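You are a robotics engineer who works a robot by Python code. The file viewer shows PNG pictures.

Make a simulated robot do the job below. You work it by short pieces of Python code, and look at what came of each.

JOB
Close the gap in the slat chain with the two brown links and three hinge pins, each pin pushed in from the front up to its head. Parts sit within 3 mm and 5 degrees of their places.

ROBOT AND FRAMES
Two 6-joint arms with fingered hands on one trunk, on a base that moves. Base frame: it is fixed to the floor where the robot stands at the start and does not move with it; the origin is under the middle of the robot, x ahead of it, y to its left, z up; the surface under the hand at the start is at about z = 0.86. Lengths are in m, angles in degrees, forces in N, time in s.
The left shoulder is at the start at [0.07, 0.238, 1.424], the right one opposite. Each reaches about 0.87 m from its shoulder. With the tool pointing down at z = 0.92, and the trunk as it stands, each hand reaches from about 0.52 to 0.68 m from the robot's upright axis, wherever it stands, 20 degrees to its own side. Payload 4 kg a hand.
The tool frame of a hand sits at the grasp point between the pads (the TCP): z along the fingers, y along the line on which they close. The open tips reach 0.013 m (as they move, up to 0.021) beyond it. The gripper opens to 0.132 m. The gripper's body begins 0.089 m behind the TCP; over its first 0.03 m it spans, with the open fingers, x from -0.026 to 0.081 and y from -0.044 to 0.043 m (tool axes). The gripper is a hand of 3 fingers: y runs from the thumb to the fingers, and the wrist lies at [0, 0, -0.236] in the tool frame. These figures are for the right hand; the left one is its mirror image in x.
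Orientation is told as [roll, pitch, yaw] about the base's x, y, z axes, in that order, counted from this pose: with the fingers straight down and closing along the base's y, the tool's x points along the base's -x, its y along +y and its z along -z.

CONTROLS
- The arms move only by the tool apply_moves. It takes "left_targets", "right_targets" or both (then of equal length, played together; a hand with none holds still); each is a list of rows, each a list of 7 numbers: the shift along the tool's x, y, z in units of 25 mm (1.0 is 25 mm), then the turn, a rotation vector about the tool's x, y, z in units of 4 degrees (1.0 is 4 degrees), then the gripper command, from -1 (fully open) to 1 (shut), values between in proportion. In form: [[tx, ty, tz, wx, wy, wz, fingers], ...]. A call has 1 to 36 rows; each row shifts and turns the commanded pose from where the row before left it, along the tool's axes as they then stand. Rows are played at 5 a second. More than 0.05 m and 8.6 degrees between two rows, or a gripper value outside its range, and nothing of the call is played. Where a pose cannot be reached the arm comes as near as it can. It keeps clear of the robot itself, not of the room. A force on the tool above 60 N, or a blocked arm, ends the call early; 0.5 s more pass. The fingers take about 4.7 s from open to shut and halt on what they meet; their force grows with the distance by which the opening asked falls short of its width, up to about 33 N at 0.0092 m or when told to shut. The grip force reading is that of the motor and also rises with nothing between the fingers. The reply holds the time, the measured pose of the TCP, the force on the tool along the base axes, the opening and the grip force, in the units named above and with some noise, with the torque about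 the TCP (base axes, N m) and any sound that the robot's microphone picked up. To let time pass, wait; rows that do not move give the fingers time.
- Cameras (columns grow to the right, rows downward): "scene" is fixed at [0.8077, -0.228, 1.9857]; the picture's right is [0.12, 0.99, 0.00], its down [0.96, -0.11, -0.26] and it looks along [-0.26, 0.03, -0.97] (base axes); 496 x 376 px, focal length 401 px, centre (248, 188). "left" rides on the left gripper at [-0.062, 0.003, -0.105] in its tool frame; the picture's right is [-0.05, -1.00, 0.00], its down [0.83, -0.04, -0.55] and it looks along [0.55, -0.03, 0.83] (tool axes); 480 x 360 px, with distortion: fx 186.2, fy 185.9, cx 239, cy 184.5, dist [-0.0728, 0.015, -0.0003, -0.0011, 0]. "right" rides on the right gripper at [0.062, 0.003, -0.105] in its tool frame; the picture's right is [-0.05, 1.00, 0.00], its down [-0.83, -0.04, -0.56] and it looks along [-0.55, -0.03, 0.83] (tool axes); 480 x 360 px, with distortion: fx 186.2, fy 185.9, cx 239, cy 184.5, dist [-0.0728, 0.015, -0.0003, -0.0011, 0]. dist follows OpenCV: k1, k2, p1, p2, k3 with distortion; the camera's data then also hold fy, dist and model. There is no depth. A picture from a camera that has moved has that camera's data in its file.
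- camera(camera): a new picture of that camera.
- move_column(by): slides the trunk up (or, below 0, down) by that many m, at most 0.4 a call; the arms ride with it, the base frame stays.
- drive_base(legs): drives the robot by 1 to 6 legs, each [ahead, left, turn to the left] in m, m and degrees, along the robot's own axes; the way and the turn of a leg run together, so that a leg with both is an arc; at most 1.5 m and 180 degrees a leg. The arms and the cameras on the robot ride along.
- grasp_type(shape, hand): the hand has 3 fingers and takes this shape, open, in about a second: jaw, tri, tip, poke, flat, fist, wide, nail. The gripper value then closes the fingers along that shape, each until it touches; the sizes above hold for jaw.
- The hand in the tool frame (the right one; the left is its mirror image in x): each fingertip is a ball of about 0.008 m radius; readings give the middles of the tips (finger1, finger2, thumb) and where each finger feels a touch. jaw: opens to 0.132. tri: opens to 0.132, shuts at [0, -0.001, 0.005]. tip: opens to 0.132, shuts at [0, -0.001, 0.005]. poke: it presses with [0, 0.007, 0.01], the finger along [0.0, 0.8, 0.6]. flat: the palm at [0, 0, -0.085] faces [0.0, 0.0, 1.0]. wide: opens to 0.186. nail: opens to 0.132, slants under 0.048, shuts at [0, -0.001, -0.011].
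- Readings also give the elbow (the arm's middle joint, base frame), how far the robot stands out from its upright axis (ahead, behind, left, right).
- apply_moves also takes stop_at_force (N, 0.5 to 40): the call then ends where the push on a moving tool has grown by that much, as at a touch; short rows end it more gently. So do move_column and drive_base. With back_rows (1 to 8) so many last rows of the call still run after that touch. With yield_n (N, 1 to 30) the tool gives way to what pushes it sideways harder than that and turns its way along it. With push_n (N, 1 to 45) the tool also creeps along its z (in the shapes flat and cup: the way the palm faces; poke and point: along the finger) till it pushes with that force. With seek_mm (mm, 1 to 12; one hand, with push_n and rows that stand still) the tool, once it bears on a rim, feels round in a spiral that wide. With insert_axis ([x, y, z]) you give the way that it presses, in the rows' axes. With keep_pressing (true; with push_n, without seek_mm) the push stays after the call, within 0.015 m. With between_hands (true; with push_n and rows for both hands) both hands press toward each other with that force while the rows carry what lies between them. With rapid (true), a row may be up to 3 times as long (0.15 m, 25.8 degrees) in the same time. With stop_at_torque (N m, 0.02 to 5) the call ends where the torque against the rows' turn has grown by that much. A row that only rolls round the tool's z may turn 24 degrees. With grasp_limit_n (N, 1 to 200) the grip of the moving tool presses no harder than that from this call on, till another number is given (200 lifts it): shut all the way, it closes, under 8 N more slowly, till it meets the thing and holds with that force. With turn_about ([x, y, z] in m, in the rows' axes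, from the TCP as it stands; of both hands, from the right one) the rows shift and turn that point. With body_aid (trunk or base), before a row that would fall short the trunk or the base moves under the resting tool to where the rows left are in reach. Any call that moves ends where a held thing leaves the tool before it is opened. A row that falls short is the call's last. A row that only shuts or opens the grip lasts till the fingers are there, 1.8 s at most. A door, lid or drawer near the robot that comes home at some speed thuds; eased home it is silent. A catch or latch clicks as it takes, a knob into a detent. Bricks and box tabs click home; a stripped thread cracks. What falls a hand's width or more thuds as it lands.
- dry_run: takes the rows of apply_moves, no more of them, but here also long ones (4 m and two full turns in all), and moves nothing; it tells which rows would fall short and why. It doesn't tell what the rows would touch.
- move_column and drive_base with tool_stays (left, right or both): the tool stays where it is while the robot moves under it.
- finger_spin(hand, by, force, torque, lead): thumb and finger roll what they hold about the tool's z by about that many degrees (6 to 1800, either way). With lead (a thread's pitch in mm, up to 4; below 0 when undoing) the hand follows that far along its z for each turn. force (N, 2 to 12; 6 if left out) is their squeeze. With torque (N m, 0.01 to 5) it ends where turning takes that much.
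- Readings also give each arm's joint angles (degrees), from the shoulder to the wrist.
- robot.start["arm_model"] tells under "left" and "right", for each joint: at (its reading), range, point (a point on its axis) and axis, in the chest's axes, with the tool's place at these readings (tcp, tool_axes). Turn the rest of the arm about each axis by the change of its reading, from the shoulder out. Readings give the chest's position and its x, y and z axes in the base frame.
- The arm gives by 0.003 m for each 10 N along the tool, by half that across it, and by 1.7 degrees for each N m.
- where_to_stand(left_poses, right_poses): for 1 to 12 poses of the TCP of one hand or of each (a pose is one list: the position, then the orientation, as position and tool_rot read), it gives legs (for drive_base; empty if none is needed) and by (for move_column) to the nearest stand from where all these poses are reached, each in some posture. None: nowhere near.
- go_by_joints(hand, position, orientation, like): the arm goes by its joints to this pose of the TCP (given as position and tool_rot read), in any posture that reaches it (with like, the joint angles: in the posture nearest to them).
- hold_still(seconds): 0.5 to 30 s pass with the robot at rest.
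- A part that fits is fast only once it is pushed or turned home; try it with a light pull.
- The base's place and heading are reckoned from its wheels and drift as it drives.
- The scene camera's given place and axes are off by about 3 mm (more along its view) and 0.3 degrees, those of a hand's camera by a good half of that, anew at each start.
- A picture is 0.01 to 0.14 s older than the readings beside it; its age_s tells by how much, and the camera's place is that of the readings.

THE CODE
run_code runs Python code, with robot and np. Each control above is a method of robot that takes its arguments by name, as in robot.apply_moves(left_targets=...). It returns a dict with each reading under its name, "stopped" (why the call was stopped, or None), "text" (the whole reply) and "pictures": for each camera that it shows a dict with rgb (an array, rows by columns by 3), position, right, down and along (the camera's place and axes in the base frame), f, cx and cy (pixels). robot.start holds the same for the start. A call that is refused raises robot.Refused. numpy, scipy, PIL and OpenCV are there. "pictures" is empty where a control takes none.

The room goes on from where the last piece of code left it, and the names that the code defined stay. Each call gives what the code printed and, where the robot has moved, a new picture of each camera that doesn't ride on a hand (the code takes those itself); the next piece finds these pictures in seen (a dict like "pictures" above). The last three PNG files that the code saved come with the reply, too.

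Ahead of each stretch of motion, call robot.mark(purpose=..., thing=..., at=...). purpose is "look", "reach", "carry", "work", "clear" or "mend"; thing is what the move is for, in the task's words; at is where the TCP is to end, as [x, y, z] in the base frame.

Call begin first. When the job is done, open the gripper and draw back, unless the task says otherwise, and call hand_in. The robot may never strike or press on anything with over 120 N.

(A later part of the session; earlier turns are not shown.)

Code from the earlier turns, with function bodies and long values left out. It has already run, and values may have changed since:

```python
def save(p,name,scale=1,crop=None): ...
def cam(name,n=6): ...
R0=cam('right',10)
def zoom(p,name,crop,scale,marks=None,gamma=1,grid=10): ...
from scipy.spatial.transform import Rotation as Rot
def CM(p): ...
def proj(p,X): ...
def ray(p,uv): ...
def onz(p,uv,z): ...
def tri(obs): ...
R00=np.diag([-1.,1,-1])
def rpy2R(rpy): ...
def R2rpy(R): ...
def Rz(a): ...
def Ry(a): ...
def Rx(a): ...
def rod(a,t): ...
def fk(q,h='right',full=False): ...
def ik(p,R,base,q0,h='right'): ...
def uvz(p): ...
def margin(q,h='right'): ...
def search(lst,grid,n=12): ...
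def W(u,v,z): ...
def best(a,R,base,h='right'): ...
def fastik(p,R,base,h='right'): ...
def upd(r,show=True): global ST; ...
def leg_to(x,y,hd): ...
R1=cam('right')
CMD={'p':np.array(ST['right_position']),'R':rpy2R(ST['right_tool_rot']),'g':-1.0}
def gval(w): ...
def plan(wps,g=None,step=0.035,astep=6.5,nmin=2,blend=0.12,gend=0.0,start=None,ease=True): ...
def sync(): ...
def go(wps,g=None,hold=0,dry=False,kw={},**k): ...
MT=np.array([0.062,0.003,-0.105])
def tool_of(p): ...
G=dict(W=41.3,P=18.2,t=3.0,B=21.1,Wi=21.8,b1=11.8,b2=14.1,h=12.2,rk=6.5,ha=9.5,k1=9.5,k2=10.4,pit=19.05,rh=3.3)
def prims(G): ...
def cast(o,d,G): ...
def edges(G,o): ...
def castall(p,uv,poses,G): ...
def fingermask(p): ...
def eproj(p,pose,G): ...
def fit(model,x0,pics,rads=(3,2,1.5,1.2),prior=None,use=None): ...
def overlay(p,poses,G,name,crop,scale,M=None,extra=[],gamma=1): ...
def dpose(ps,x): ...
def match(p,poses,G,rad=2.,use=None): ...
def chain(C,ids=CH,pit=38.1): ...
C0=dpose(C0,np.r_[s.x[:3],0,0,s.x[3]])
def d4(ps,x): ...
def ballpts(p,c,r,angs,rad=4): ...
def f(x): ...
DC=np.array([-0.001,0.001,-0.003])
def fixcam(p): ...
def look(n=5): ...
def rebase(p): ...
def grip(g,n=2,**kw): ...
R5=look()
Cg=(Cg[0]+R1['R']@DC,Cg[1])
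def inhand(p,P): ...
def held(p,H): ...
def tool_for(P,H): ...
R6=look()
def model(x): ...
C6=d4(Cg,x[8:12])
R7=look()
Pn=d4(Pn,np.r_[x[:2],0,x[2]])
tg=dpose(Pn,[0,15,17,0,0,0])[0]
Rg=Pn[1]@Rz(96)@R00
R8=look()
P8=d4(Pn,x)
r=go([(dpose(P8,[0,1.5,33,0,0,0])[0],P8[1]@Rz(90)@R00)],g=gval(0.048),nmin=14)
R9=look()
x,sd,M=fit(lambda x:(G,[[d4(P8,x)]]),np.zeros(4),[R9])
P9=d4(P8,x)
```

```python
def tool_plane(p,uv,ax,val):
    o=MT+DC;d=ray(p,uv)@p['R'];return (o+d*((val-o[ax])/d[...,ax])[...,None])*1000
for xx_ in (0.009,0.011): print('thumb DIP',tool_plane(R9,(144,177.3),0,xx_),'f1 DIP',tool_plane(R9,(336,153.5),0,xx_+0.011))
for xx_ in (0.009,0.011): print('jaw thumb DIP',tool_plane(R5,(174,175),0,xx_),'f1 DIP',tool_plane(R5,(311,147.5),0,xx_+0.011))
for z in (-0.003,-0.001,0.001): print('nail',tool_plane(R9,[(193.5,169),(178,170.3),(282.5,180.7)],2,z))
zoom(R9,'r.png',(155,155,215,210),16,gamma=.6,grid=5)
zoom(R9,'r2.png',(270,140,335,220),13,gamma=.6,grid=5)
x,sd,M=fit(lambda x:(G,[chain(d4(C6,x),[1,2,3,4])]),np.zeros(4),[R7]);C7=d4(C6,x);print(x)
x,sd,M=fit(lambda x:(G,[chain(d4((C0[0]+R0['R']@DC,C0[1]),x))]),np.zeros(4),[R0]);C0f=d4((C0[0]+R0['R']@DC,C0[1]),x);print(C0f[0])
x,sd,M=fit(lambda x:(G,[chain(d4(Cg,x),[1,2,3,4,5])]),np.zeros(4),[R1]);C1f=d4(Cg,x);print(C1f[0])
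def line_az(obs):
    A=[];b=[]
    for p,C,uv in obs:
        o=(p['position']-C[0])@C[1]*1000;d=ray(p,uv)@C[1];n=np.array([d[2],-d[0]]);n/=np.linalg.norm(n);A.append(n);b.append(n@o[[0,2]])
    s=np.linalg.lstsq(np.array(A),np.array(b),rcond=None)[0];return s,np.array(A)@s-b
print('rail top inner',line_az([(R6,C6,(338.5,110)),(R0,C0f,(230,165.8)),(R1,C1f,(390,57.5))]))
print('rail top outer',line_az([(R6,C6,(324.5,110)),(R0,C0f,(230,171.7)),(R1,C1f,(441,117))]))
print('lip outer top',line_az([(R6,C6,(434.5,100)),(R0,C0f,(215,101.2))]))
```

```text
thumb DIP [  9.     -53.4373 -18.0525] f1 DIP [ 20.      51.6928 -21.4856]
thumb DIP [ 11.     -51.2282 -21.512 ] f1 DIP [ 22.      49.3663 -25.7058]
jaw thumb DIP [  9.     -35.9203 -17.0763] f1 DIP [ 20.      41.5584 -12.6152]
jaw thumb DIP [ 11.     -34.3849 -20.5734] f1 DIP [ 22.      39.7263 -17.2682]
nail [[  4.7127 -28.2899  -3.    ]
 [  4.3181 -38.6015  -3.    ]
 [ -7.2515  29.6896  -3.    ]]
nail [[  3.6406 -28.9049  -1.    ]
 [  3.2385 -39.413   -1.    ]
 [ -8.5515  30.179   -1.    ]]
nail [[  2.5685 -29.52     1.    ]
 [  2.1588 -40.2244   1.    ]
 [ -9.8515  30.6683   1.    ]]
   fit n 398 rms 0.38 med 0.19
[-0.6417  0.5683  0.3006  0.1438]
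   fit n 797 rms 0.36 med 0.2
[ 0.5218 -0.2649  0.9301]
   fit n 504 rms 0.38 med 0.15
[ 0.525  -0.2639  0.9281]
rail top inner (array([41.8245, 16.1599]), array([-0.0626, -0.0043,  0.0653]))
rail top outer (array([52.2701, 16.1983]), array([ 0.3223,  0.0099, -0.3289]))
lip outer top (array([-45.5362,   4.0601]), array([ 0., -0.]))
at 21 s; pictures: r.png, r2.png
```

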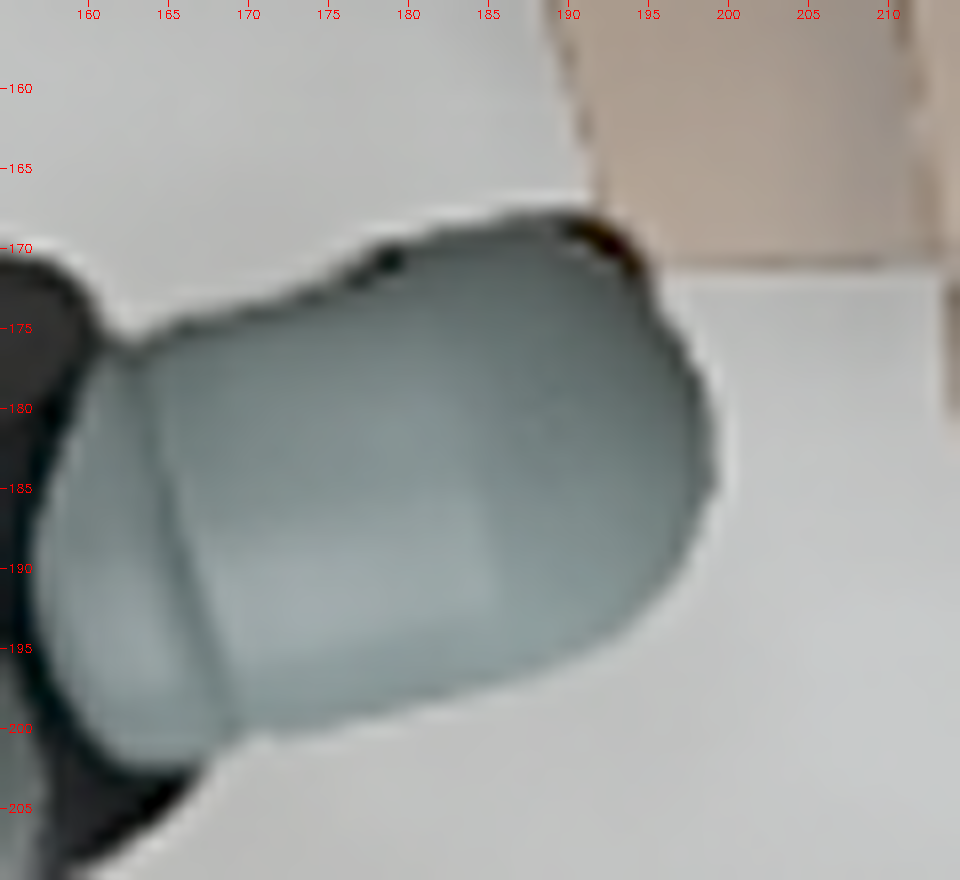

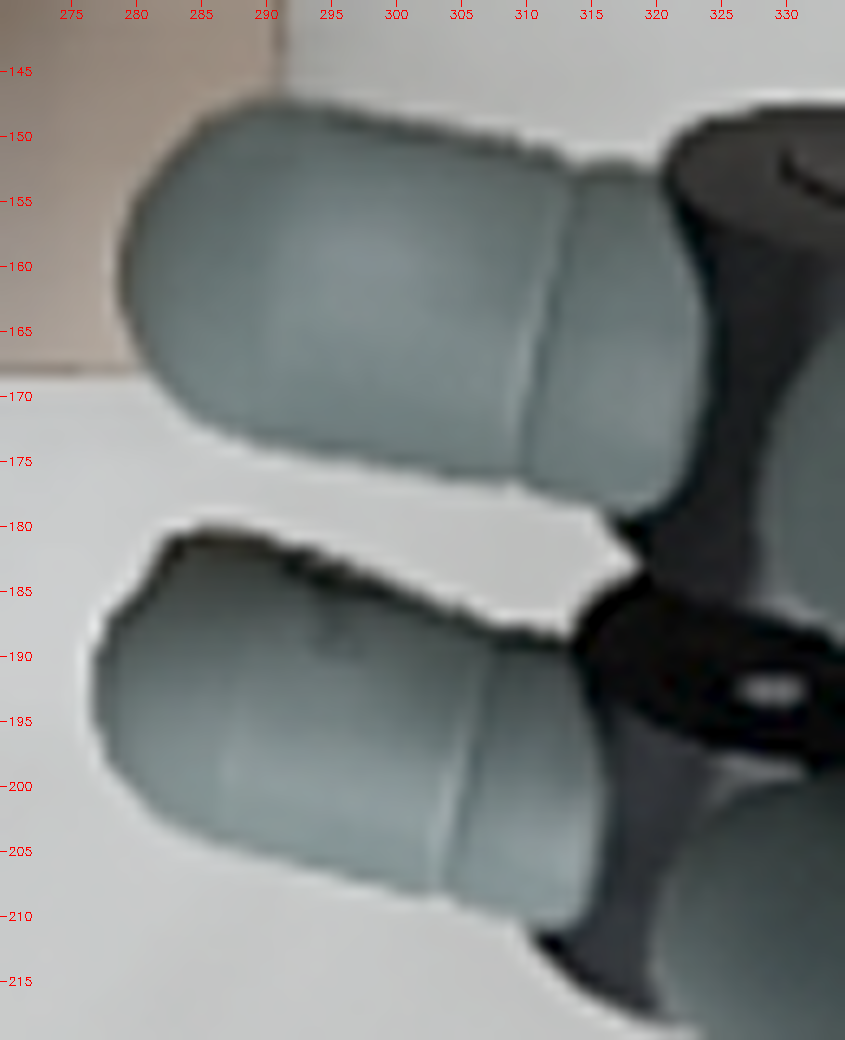

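```python
robot.mark(purpose='mend',thing='first brown link',at=[float(a) for a in dpose(P9,[0,7,17,0,0,0])[0]])
r=upd(robot.grasp_type(shape='jaw',hand='right'));CMD['g']=-1.
rebase(R9)
Rg=P9[1]@Ry(1.0)@Rz(90)@R00
r=go([(dpose(P9,[0,7,24,0,0,0])[0],Rg)],g=gval(0.048),nmin=14);print(r['right_fingertips'])
def fitlink(p,P,six=False,rads=(3,2,1.5,1.2)):
    f=(lambda x:dpose(P,x)) if six else (lambda x:d4(P,x))
    x,sd,M=fit(lambda x:(G,[[f(x)]]),np.zeros(6 if six else 4),[p],rads=rads);Q=f(x)
    print('   dx',x.round(2),'TCP in link',((p['t']-Q[0])@Q[1]*1000).round(2),'rot',Rot.from_matrix(Q[1].T@p['R']@(Rz(90)@R00).T).as_rotvec(degrees=True).round(2));return Q,M[0]
R10=look();P10,M=fitlink(R10,P9)
rebase(R10)
r=go([(dpose(P10,[0,7,15,0,0,0])[0],Rg)],step=0.0015,ease=False,kw=dict(stop_at_force=4))
R11=look();P11,M=fitlink(R11,P10)
overlay(R11,[P11],G,'r.png',(165,110,315,210),8,M,gamma=.7)
```

```text
t 21.5 stop None pos [0.8581, -0.1788, 0.8951] rot [-0.2, -0.1, 65.0] F [0.3, 1.6, 0.1] M [-0.02, 0.01, -0.01] w 0.1272 gf 0.1
   q [36.5, 11.5, 0.0, 48.1, 9.2, -84.7, -147.1] base [0.1918, -0.0016, 15.5] chest [0.1984, -0.0001, 1.4241]
t 26.3 stop None pos [0.8582, -0.1747, 0.8833] rot [1.3, 0.5, 64.6] F [0.2, -0.1, 0.5] M [0.0, 0.0, 0.0] w 0.0487 gf 0.1
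   q [39.7, 10.8, 0.0, 40.7, 8.7, -82.1, -147.4] base [0.1918, -0.0016, 15.5] chest [0.1984, -0.0001, 1.4241]
    {"right joints allow a turn about the tool's z of": [320.0, -20.0]}
   rows 14 err mm [-1.6 -2.  -1.9]
[[0.0118, 0.0325, 0.005], [-0.0119, 0.0323, 0.0051], [-0.0003, -0.0331, 0.0043]]
   cam tool [ 0.8583 -0.1732  0.8828] [ 1.3   0.39 64.5 ]
   fit n 178 rms 0.31 med 0.19
   dx [-0.3   0.48 -1.14 -0.1 ] TCP in link [-0.79  5.42 22.82] rot [-0.39  1.3   0.02]
t 28.2 stop stopped in row 6 (right hand): the force on the tool changed by as much as was asked; the commanded pose now lies on the row's line, as far along as the tool got pos [0.8614, -0.1715, 0.8793] rot [0.6, 0.0, 64.5] F [-0.6, -1.1, 2.2] M [-0.08, -0.07, -0.01] w 0.0475 gf 0.1
   q [40.1, 10.6, 0.0, 39.1, 8.5, -80.1, -147.4] base [0.1918, -0.0016, 15.5] chest [0.1981, -0.0, 1.4241]
    {'right_touch': [None, None, [0.0003, -0.0359, 0.0143]], "right joints allow a turn about the tool's z of": [320.0, -20.0], 'stopped in row 6 (right hand)': "the force on the tool changed by as much as was asked; the commanded pose now lies on the row's line, as far along as the tool got"}
   rows 6 err mm [1.7 0.7 4.3]
   cam tool [ 0.8606 -0.1723  0.8773] [ 0.57 -0.01 64.52]
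   fit n 174 rms 0.29 med 0.11
   dx [-0.16 -0.59 -0.67  0.16] TCP in link [ 1.04  7.89 17.93] rot [ 0.01  0.57 -0.11]
at 28 s; pictures: scene, r.png
```

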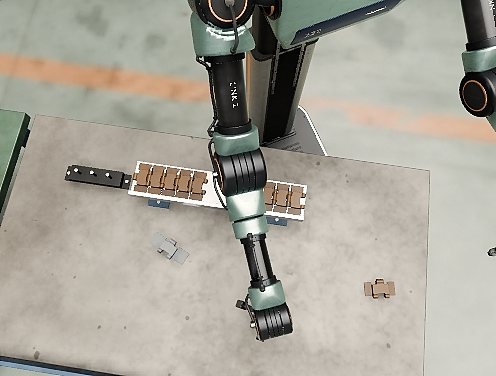

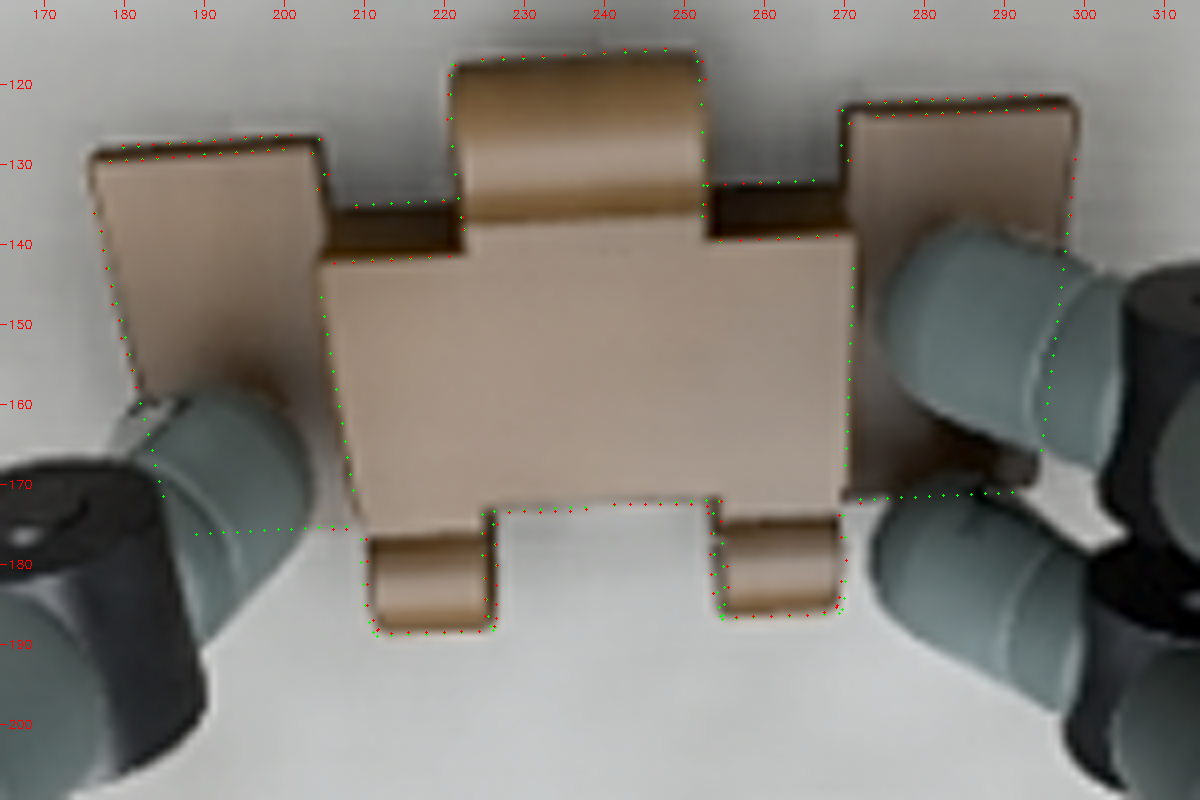

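```python
r=grip(gval(0.030),4,grasp_limit_n=7,push_n=5);print(r['text'][-300:])
R12=look();P12,M=fitlink(R12,P11,True)
overlay(R12,[P12],G,'r.png',(165,110,315,210),8,M,gamma=.7)
```

```text
t 30.0 stop None pos [0.8611, -0.1718, 0.879] rot [0.6, 0.0, 64.5] F [-0.4, -0.6, 3.5] M [-0.04, -0.05, -0.02] w 0.0394 gf 6.8
   q [40.2, 10.6, 0.0, 38.8, 8.5, -80.0, -147.5] base [0.1918, -0.0016, 15.5] chest [0.1951, 0.001, 1.4242]
    {'left_mean force': [-0.03, 0.11, 0.22], 'right_mean force': [-0.12, -0.54, 5.17], 'right_touch': [[0.0113, 0.0232, 0.0063], [-0.0112, 0.0216, 0.0049], [0.0003, -0.0241, 0.0083]], "right joints allow a turn about the tool's z of": [320.0, -20.0]}
   tips [[0.0121, 0.029, 0.0046], [-0.0116, 0.028, 0.0053], [0.0002, -0.0266, 0.0047]]
a turn about the tool's z of: [320.0, -20.0]
trunk travel left (down, up): [-0.87, 0.07]
robot x, y, heading: [0.1918, -0.0016, 15.5]
stands out: [0.744, 0.266, 0.321, 0.415]
chest position: [0.1951, 0.001, 1.4242]
chest axes: [[0.9638, 0.2666, -0.0031], [-0.2666, 0.9638, 0.0], [0.003, 0.0008, 1.0]]
   cam tool [ 0.8605 -0.1725  0.877 ] [ 0.59  0.01 64.55]
   fit n 176 rms 0.26 med 0.1
   dx [-0.5  -0.23 -0.05 -0.26 -0.19  0.08] TCP in link [ 1.57  7.71 17.7 ] rot [ 0.26  0.78 -0.16]
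at 30 s; pictures: scene, r.png
```

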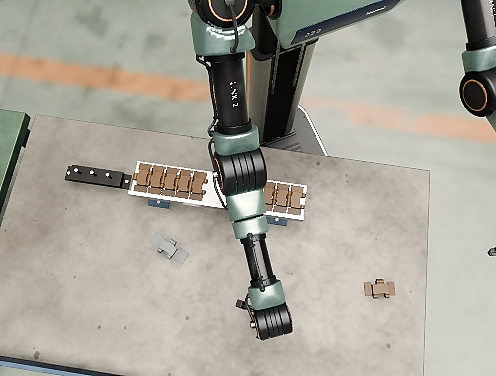

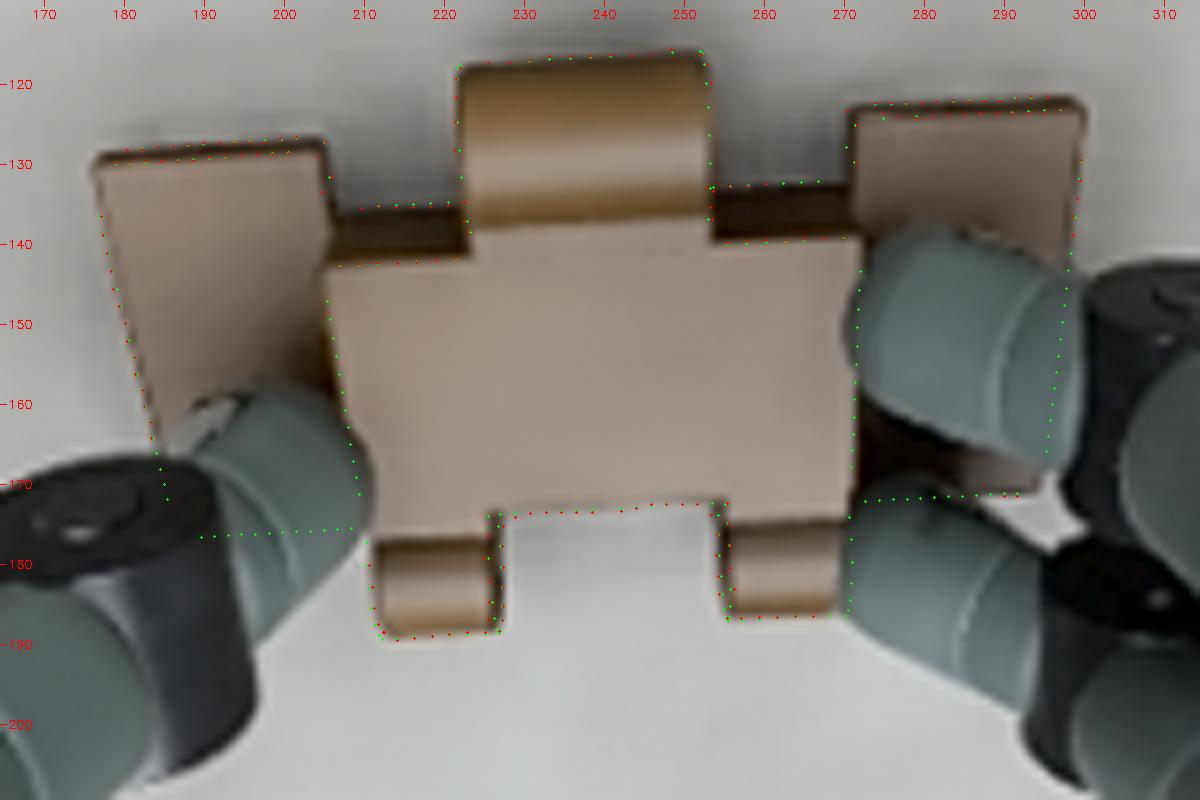

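```python
rebase(R12)
robot.mark(purpose='carry',thing='first brown link',at=[0.533,-0.239,0.947])
r=go([(CMD['p']+[0,0,0.008],None)],nmin=3,ease=False);print(r['right_fingertips'])
seq=[]
for i in range(4):
    p=look(1);seq.append(p);Q,M=fitlink(p,held(p,inhand(R12,P12)),True,rads=(4,3,2,1.5))
overlay(p,[Q],G,'r.png',(165,110,315,210),8,M,gamma=.7)
```

```text
t 30.9 stop None pos [0.86, -0.173, 0.8848] rot [0.8, 0.1, 64.4] F [-0.2, 0.8, -0.4] M [0.01, -0.03, -0.01] w 0.0392 gf 7.0
   q [39.5, 10.7, 0.0, 41.2, 8.7, -81.8, -147.3] base [0.1918, -0.0016, 15.5] chest [0.1975, -0.0003, 1.4242]
    {'right_touch': [[0.011, 0.0222, 0.0055], [-0.0113, 0.0218, 0.0051], [-0.0001, -0.0209, 0.0055]], "right joints allow a turn about the tool's z of": [320.0, -20.0]}
   rows 3 err mm [-0.5 -0.5 -0.2]
[[0.0121, 0.029, 0.0046], [-0.0116, 0.028, 0.0053], [0.0002, -0.0266, 0.0047]]
   cam tool [ 0.8602 -0.173   0.8839] [ 0.7   0.12 64.52]
   fit n 164 rms 0.24 med 0.12
   dx [ 0.09  0.16 -0.28  0.55 -0.18 -0.03] TCP in link [ 1.53  7.72 17.9 ] rot [-0.29  0.96 -0.13]
   cam tool [ 0.8602 -0.173   0.8839] [ 0.7   0.12 64.52]
   fit n 166 rms 0.25 med 0.11
   dx [ 0.11  0.16 -0.29  0.54 -0.21 -0.04] TCP in link [ 1.52  7.72 17.91] rot [-0.28  0.99 -0.12]
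   cam tool [ 0.8602 -0.173   0.8839] [ 0.7   0.12 64.52]
   fit n 164 rms 0.24 med 0.1
   dx [ 0.09  0.13 -0.25  0.46 -0.2  -0.05] TCP in link [ 1.54  7.72 17.88] rot [-0.2   0.98 -0.11]
   cam tool [ 0.8602 -0.173   0.8839] [ 0.7   0.12 64.52]
   fit n 169 rms 0.24 med 0.11
   dx [ 0.11  0.17 -0.32  0.53 -0.22 -0.07] TCP in link [ 1.52  7.71 17.94] rot [-0.27  1.   -0.09]
at 31 s; pictures: scene, r.png
```

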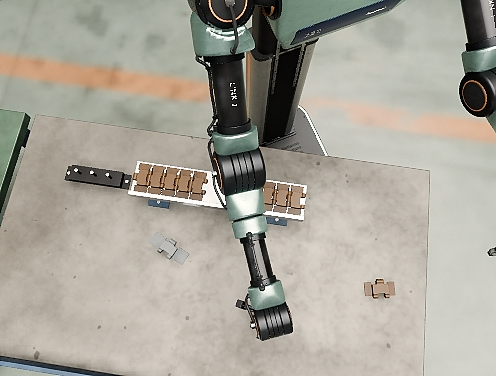

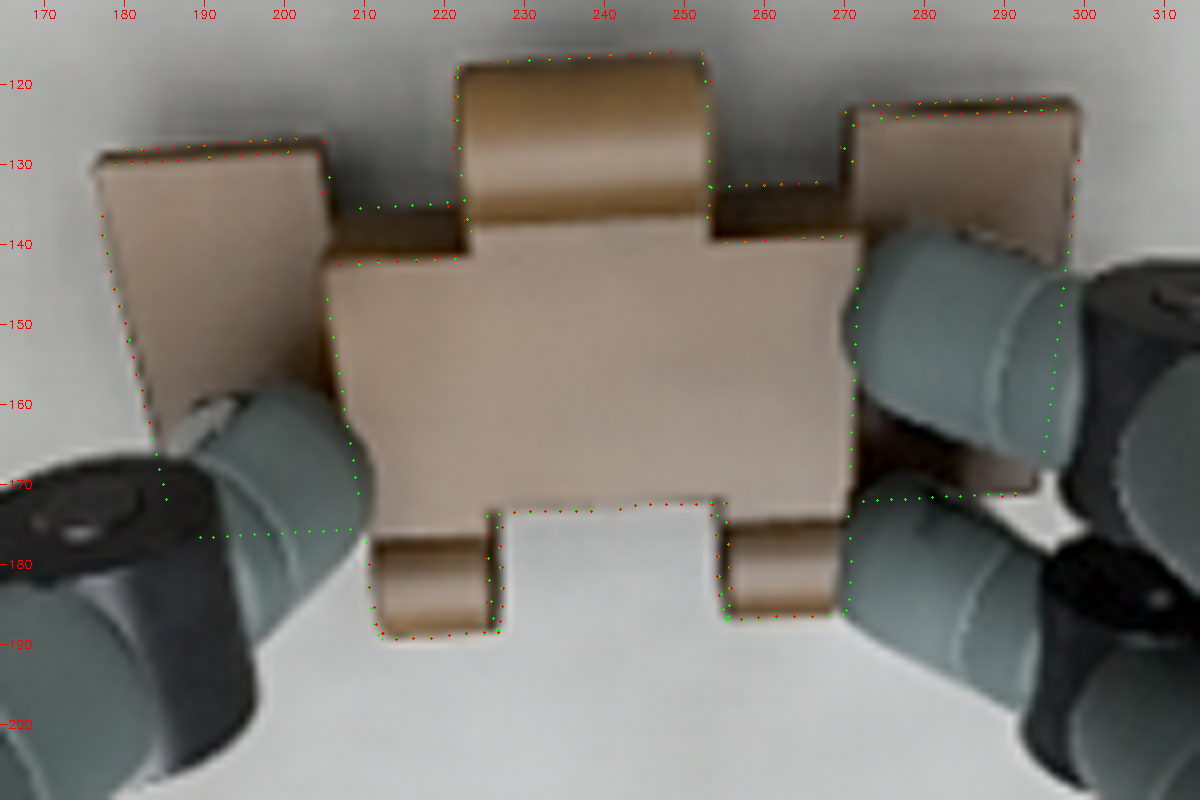

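```python
H=inhand(p,Q);rebase(p)
r=go([(np.array([0.76,-0.195,0.903]),Rz(4)@CMD['R'])],step=0.018);print(r['right_fingertips'])
R13=look(3);Q,M=fitlink(R13,held(R13,H),True)
overlay(R13,[Q],G,'r.png',(165,110,315,210),8,M,gamma=.7)
```

```text
t 33.0 stop None pos [0.7588, -0.1934, 0.9037] rot [0.7, 0.2, 68.5] F [-0.1, 0.5, -0.7] M [-0.01, -0.04, 0.02] w 0.0401 gf 6.9
   q [14.7, 14.9, 0.0, 82.1, 14.8, -97.6, -145.0] base [0.1918, -0.0016, 15.5] chest [0.1971, -0.0006, 1.4242]
    {'right_touch': [[0.0131, 0.0223, 0.0058], [-0.0105, 0.0218, 0.0051], [0.0006, -0.0222, 0.005]], "right joints allow a turn about the tool's z of": [310.0, -20.0]}
   rows 8 err mm [-1.2  1.6  0.7]
[[0.0115, 0.0276, 0.0052], [-0.0116, 0.026, 0.0046], [-0.0014, -0.0277, 0.004]]
   cam tool [ 0.7584 -0.1943  0.9042] [ 0.85  0.1  68.46]
   fit n 168 rms 0.27 med 0.11
   dx [ 0.53  0.16 -0.02  0.17  0.19 -0.11] TCP in link [ 0.92  7.6  17.94] rot [-0.45  0.81  0.01]
at 33 s; pictures: scene, r.png
```

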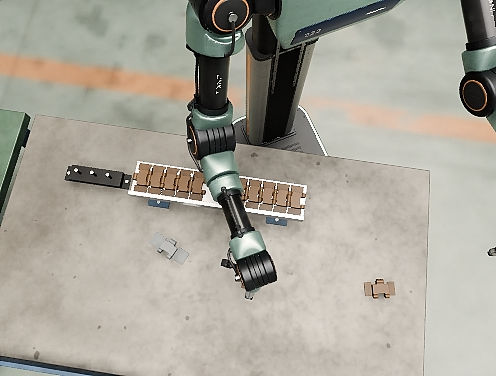

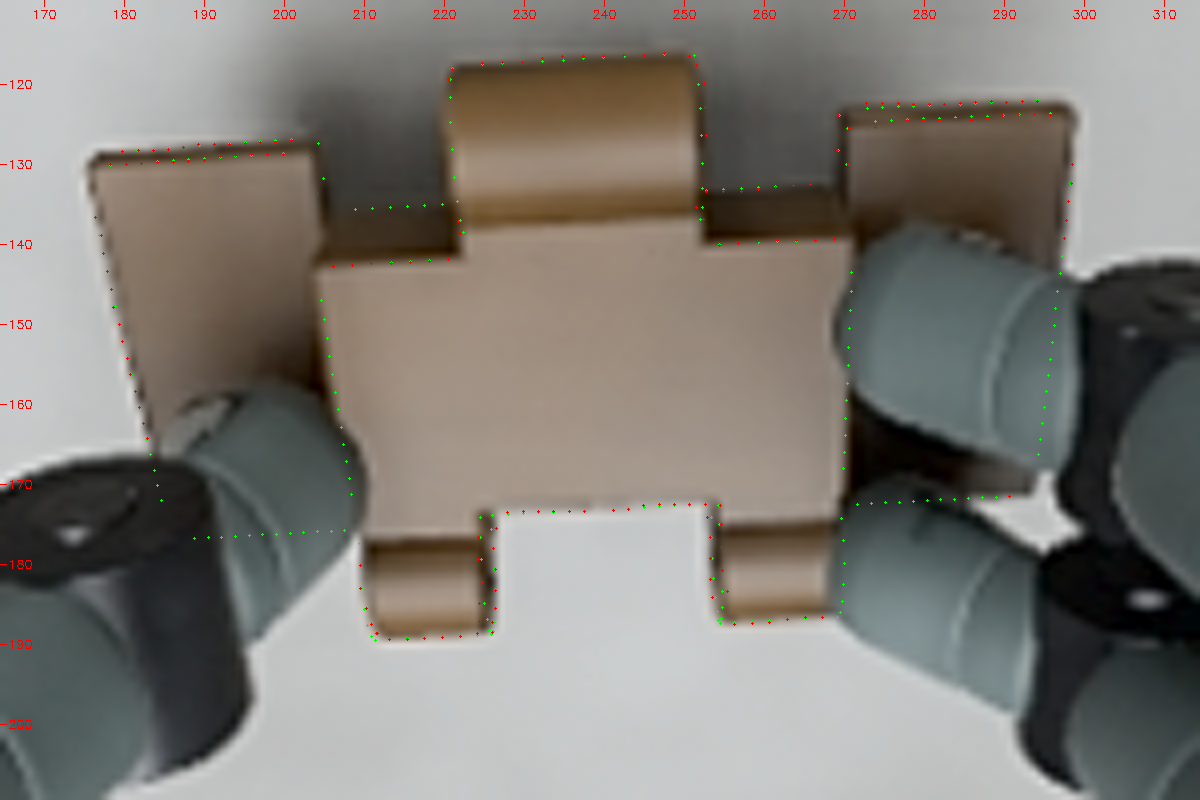

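```python
H=inhand(R13,Q);rebase(R13);C7[0][2]=0.93
t,R=tool_for(dpose(C7,[0,19.05,23,0,0,0]),H);print(t,R2rpy(R))
t1=tool_for(dpose(C7,[125,30,36,0,0,0]),H)[0];t2=tool_for(dpose(C7,[15,19.05,32,0,0,0]),H)[0]
wps=[(t1,R),(t2,R),(t,R)]
go(wps,dry=True,step=0.02)
r=go(wps,step=0.02)
def fitboth(p,H,C,ids,extra=[],rads=(3,2,1.5,1.2),tilt=False):
    P=held(p,H)
    def cc(x): return dpose(C,np.r_[x[6:9],x[10:12] if tilt else [0,0],x[9]])
    x,sd,M=fit(lambda x:(G,[[dpose(P,x[:6])]+chain(cc(x),ids)+[dpose(cc(x),e) for e in extra]]),np.zeros(12 if tilt else 10),[p],rads=rads)
    Q=dpose(P,x[:6]);Cn=cc(x)
    print('   dx',x.round(2));print('   link in chain',((Q[0]-Cn[0])@Cn[1]*1000).round(2),Rot.from_matrix(Cn[1].T@Q[1]).as_rotvec(degrees=True).round(2),'TCP in link',((p['t']-Q[0])@Q[1]*1000).round(2))
    return Q,Cn,M[0]
R14=look();ids=[-3,-2,1,2,3]
Q,C14,M=fitboth(R14,H,C7,ids,rads=(4,3,2,1.5,1.2))
overlay(R14,[Q]+chain(C14,ids),G,'r.png',(140,0,340,260),5,M,gamma=.7)
```

```text
[ 0.5318 -0.2368  0.9709] [ 0.8135  0.4465 74.8884]
16 every row is in reach
right fingertips at the last pose, as now bent (base frame): [[0.503, -0.241, 0.967], [0.51, -0.219, 0.966], [0.56, -0.245, 0.967]]
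t 36.7 stop None pos [0.5321, -0.2355, 0.9713] rot [0.8, 0.5, 74.9] F [0.1, -0.2, -0.3] M [0.0, 0.0, 0.02] w 0.0404 gf 6.8
   q [-29.6, 41.5, 0.0, 134.3, 35.8, -96.5, -121.6] base [0.1918, -0.0016, 15.5] chest [0.1949, -0.0005, 1.4246]
    {'right_touch': [[0.0117, 0.0228, 0.005], [-0.011, 0.0225, 0.0047], [0.0, -0.0219, 0.0055]], "right joints allow a turn about the tool's z of": [290.0, -50.0]}
   rows 16 err mm [0.3 1.3 0.4]
   cam tool [ 0.532  -0.237   0.9707] [ 0.81  0.36 74.84]
   fit n 451 rms 0.39 med 0.23
   dx [ 0.11  0.05 -0.04  0.26  0.52  0.07 -0.18 -1.07  0.36 -0.16]
   link in chain [ 0.5  20.04 22.33] [0.34 0.52 0.19] TCP in link [ 0.66  7.62 17.95]
at 37 s; pictures: scene, r.png
```

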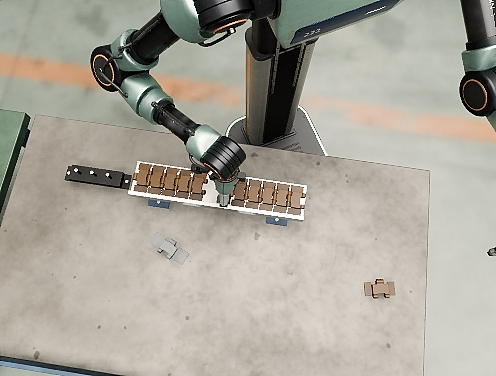

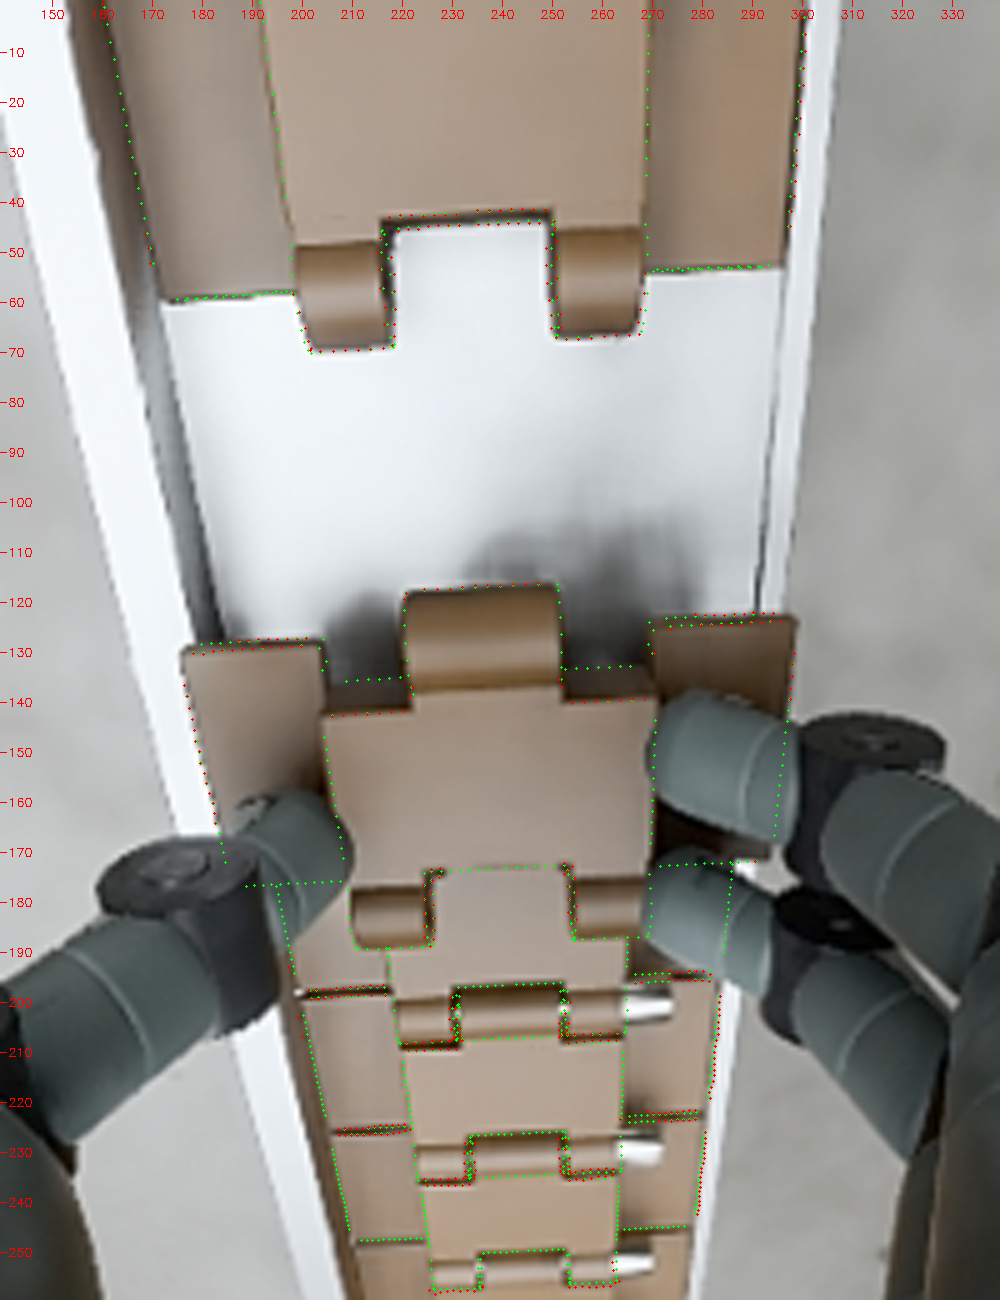

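```python
H=inhand(R14,Q);rebase(R14)
robot.mark(purpose='carry',thing='first brown link',at=[float(a) for a in tool_for(dpose(C14,[0,19.05,0,0,0,0]),H)[0]])
def ltarget(C,x,p,Q):
    # shift and yaw only
    yaw=Rot.from_matrix(C[1].T@Q[1]).as_rotvec(degrees=True)[2]
    return tool_for((dpose(C,list(x)+[0,0,0])[0],Rz(-yaw)@Q[1]),inhand(p,Q))
r=go([ltarget(C14,[-0.2,19.05,19.5],R14,Q),ltarget(C14,[-0.2,19.05,7],R14,Q)],step=0.003,kw=dict(stop_at_force=3))
R15=look();Q,C15,M=fitboth(R15,H,C14,ids)
overlay(R15,[Q]+chain(C15,ids),G,'r.png',(140,0,340,260),5,M,gamma=.7)
```

```text
t 38.6 stop None pos [0.5305, -0.2389, 0.9556] rot [0.8, 0.5, 74.9] F [-0.3, -0.3, -0.4] M [-0.02, 0.02, -0.01] w 0.0404 gf 6.9
   q [-30.0, 38.4, 0.0, 132.1, 33.0, -95.6, -124.7] base [0.1918, -0.0016, 15.5] chest [0.1949, -0.0005, 1.4246]
    {'right_touch': [[0.0112, 0.0224, 0.0041], [-0.0106, 0.0223, 0.0046], [-0.0006, -0.0221, 0.0053]], "right joints allow a turn about the tool's z of": [290.0, -40.0]}
   rows 8 err mm [-0.6 -1.1  0.3]
   cam tool [ 0.5306 -0.2371  0.9546] [ 0.85  0.44 74.81]
   fit n 435 rms 0.42 med 0.24
   dx [ 0.16 -0.16  0.58  0.06 -0.09  0.07 -0.72  0.68 -0.75 -0.08]
   link in chain [ 0.05 18.69  7.59] [0.32 0.46 0.31] TCP in link [ 0.53  7.8  17.36]
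at 39 s; pictures: scene, r.png
```

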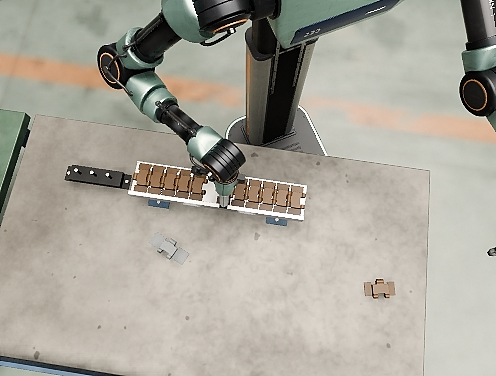

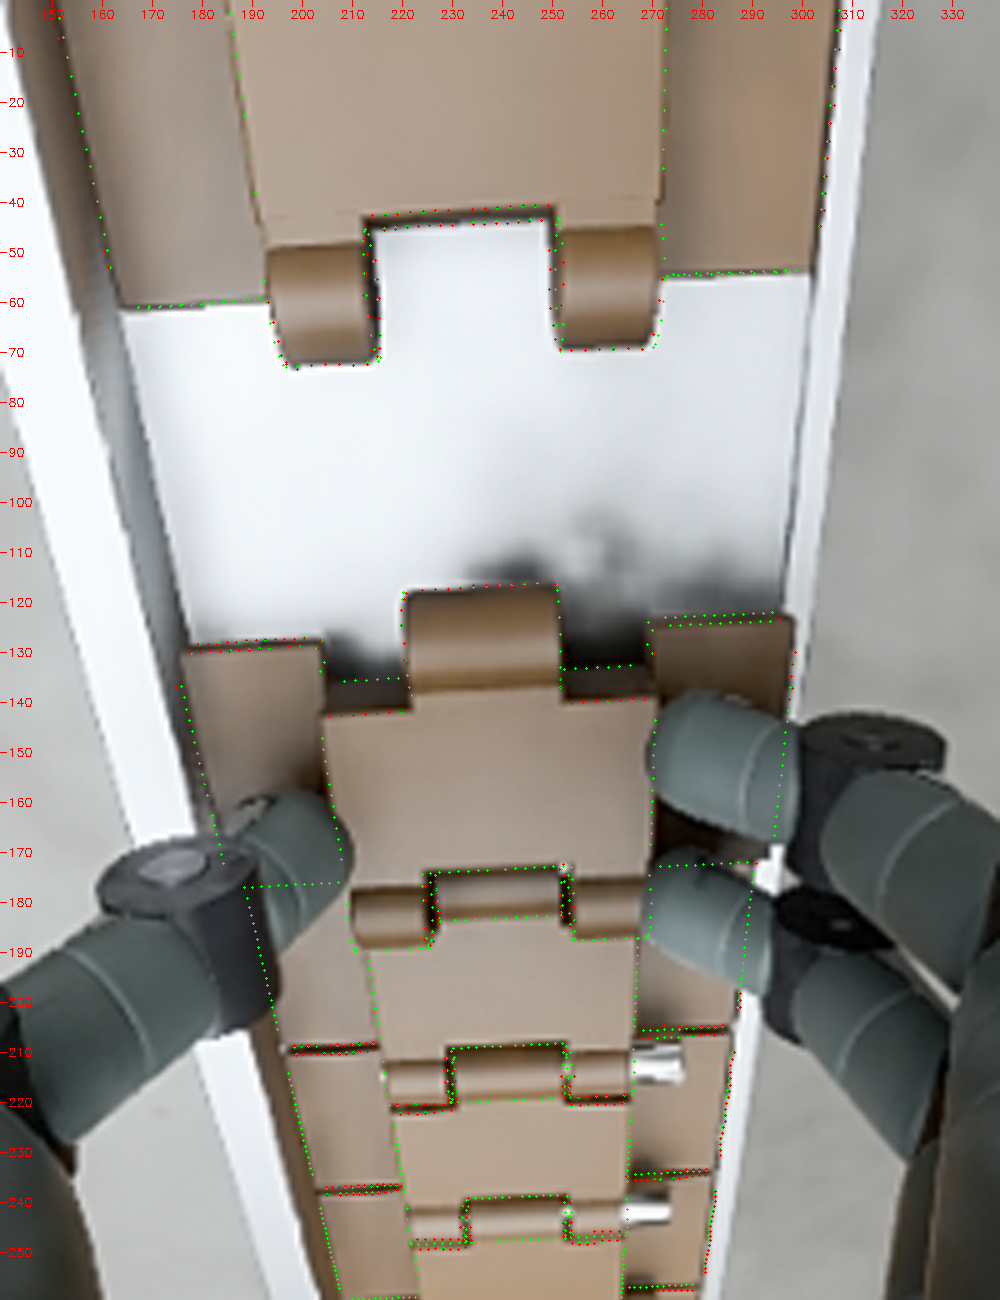

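```python
rebase(R15)
r=go([ltarget(C15,[0,19.0,-1.0],R15,Q)],step=0.0018,ease=False,kw=dict(stop_at_force=3))
R16=look()
def fitflat(p,C,ids,loose,rads=(2.5,1.5,1.2),tilt=True):
    # loose: list of [a,b,yaw] of links lying on the bed
    def cc(x): return dpose(C,np.r_[x[:3],x[4:6] if tilt else [0,0],x[3]])
    def ps(x): return [dpose(cc(x),[e[0],e[1],0,0,0,e[2]]) for e in x[6:].reshape(-1,3)]+chain(cc(x),ids)
    x,sd,M=fit(lambda x:(G,[ps(x)]),np.r_[np.zeros(6),np.ravel(loose)],[p],rads=rads,prior=lambda x:x[4:6]*2)
    print('   chain dx',x[:6].round(2),'links',x[6:].reshape(-1,3).round(2).tolist());return cc(x),x[6:].reshape(-1,3),ps(x),M[0]
C16,LL,ps,M=fitflat(R16,C15,ids,[[0,19.05,0]])
Q,_,_=fitboth(R16,H,C15,ids)
overlay(R16,ps,G,'r.png',(140,30,340,260),5,M,gamma=.7);zoom(R16,'r2.png',(165,110,315,235),8,gamma=.7)
```

```text
t 40.4 stop stopped in row 5 (right hand): the force on the tool changed by as much as was asked; the commanded pose now lies on the row's line, as far along as the tool got pos [0.5318, -0.2376, 0.9484] rot [0.8, 0.5, 74.4] F [0.5, 0.0, 0.3] M [-0.04, -0.02, 0.01] w 0.0404 gf 6.6
   q [-29.7, 36.1, 0.0, 130.9, 31.3, -95.7, -126.1] base [0.1918, -0.0016, 15.5] chest [0.1948, -0.0005, 1.4246]
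    {'right_touch': [[0.0112, 0.0219, 0.0047], [-0.0107, 0.0206, 0.0039], [-0.0001, -0.0219, 0.0044]], "right joints allow a turn about the tool's z of": [290.0, -40.0], 'stopped in row 5 (right hand)': "the force on the tool changed by as much as was asked; the commanded pose now lies on the row's line, as far along as the tool got"}
   rows 5 err mm [ 1.1 -0.8  2.4]
   cam tool [ 0.5315 -0.236   0.9474] [ 0.79  0.42 74.34]
   fit n 496 rms 0.44 med 0.22
   chain dx [ 0.24  0.09 -0.36  0.22  0.33  0.15] links [[0.31, 20.14, -0.33]]
   fit n 479 rms 0.41 med 0.22
   dx [-0.23 -0.25  0.61 -0.41  0.61  0.38  0.1   0.09  0.07  0.15]
   link in chain [ 0.13 19.86  0.36] [-0.13  1.1   0.01] TCP in link [ 0.75  7.75 17.41]
at 40 s; pictures: scene, r.png, r2.png
```

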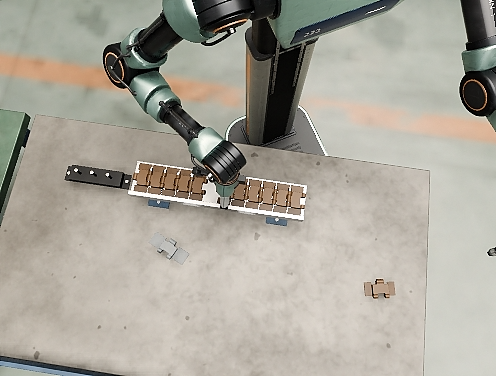

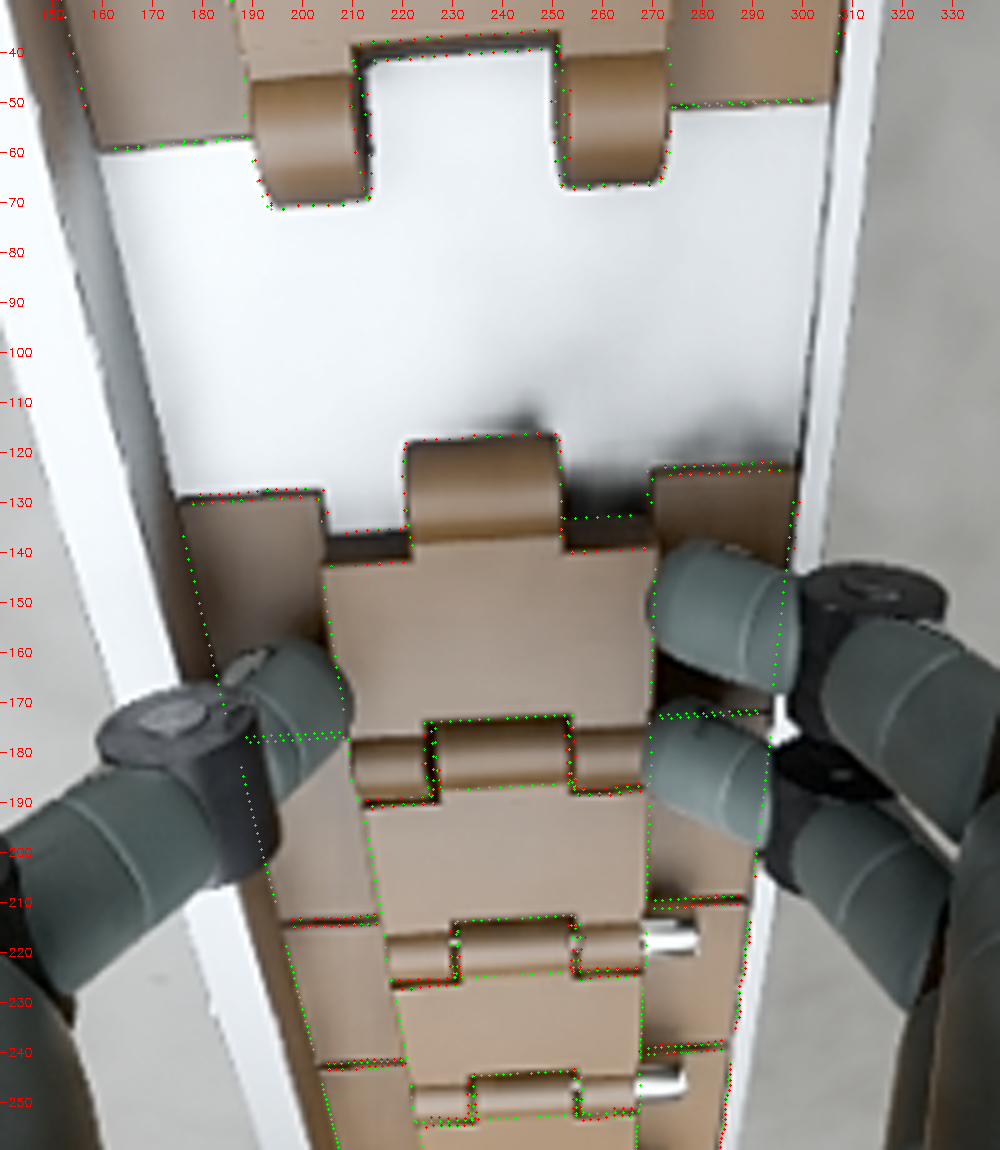

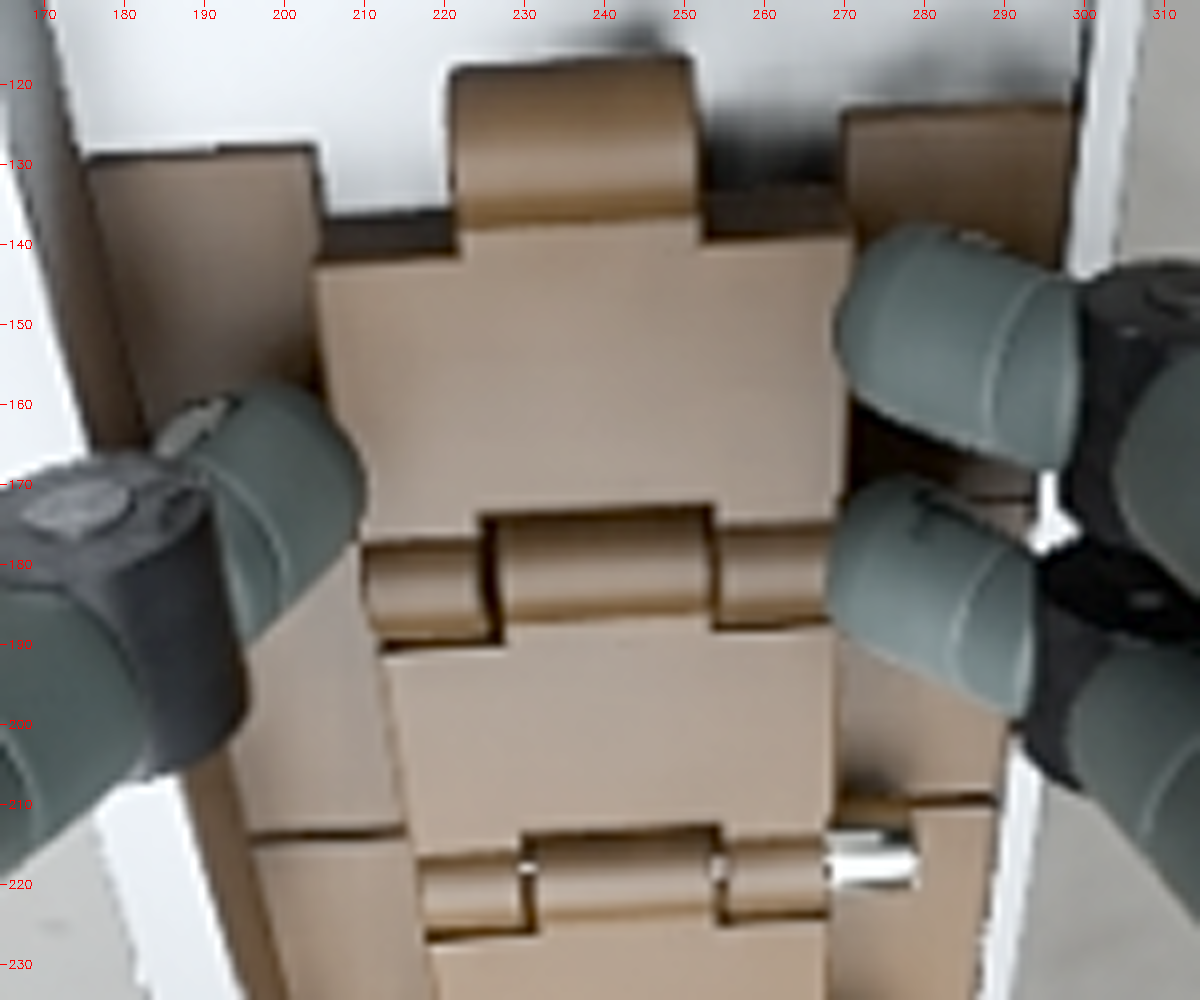

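```python
def nudge(C,d,yaw=0,n=2,**k):
    return go([(CMD['p']+C[1]@np.array(d)/1000,Rz(yaw)@CMD['R'])],nmin=n,ease=False,**k)
rebase(R16)
r=nudge(C16,[0,-1.0,0],0.25)
R17=look();C17,LL,ps,M=fitflat(R17,C15,ids,[[0,19.3,0]])
zoom(R17,'r2.png',(165,110,315,235),8,gamma=.7)
```

```text
t 40.8 stop None pos [0.5307, -0.2381, 0.9476] rot [0.9, 0.4, 74.3] F [0.3, 0.3, 0.3] M [-0.01, -0.02, 0.04] w 0.0404 gf 6.4
   q [-29.8, 36.6, 0.0, 130.9, 31.7, -95.4, -125.8] base [0.1918, -0.0016, 15.5] chest [0.1949, -0.0005, 1.4246]
    {'right_touch': [[0.0108, 0.0224, 0.0049], [-0.0104, 0.0224, 0.0036], [-0.0002, -0.0219, 0.0053]], "right joints allow a turn about the tool's z of": [290.0, -40.0]}
   rows 2 err mm [-0.6 -1.2  0.2]
   cam tool [ 0.5325 -0.2365  0.9487] [ 0.95  0.38 74.35]
   fit n 499 rms 0.43 med 0.22
   chain dx [1.01 0.62 0.96 0.16 0.32 0.36] links [[0.59, 19.4, -0.25]]
at 41 s; pictures: scene, r2.png
```

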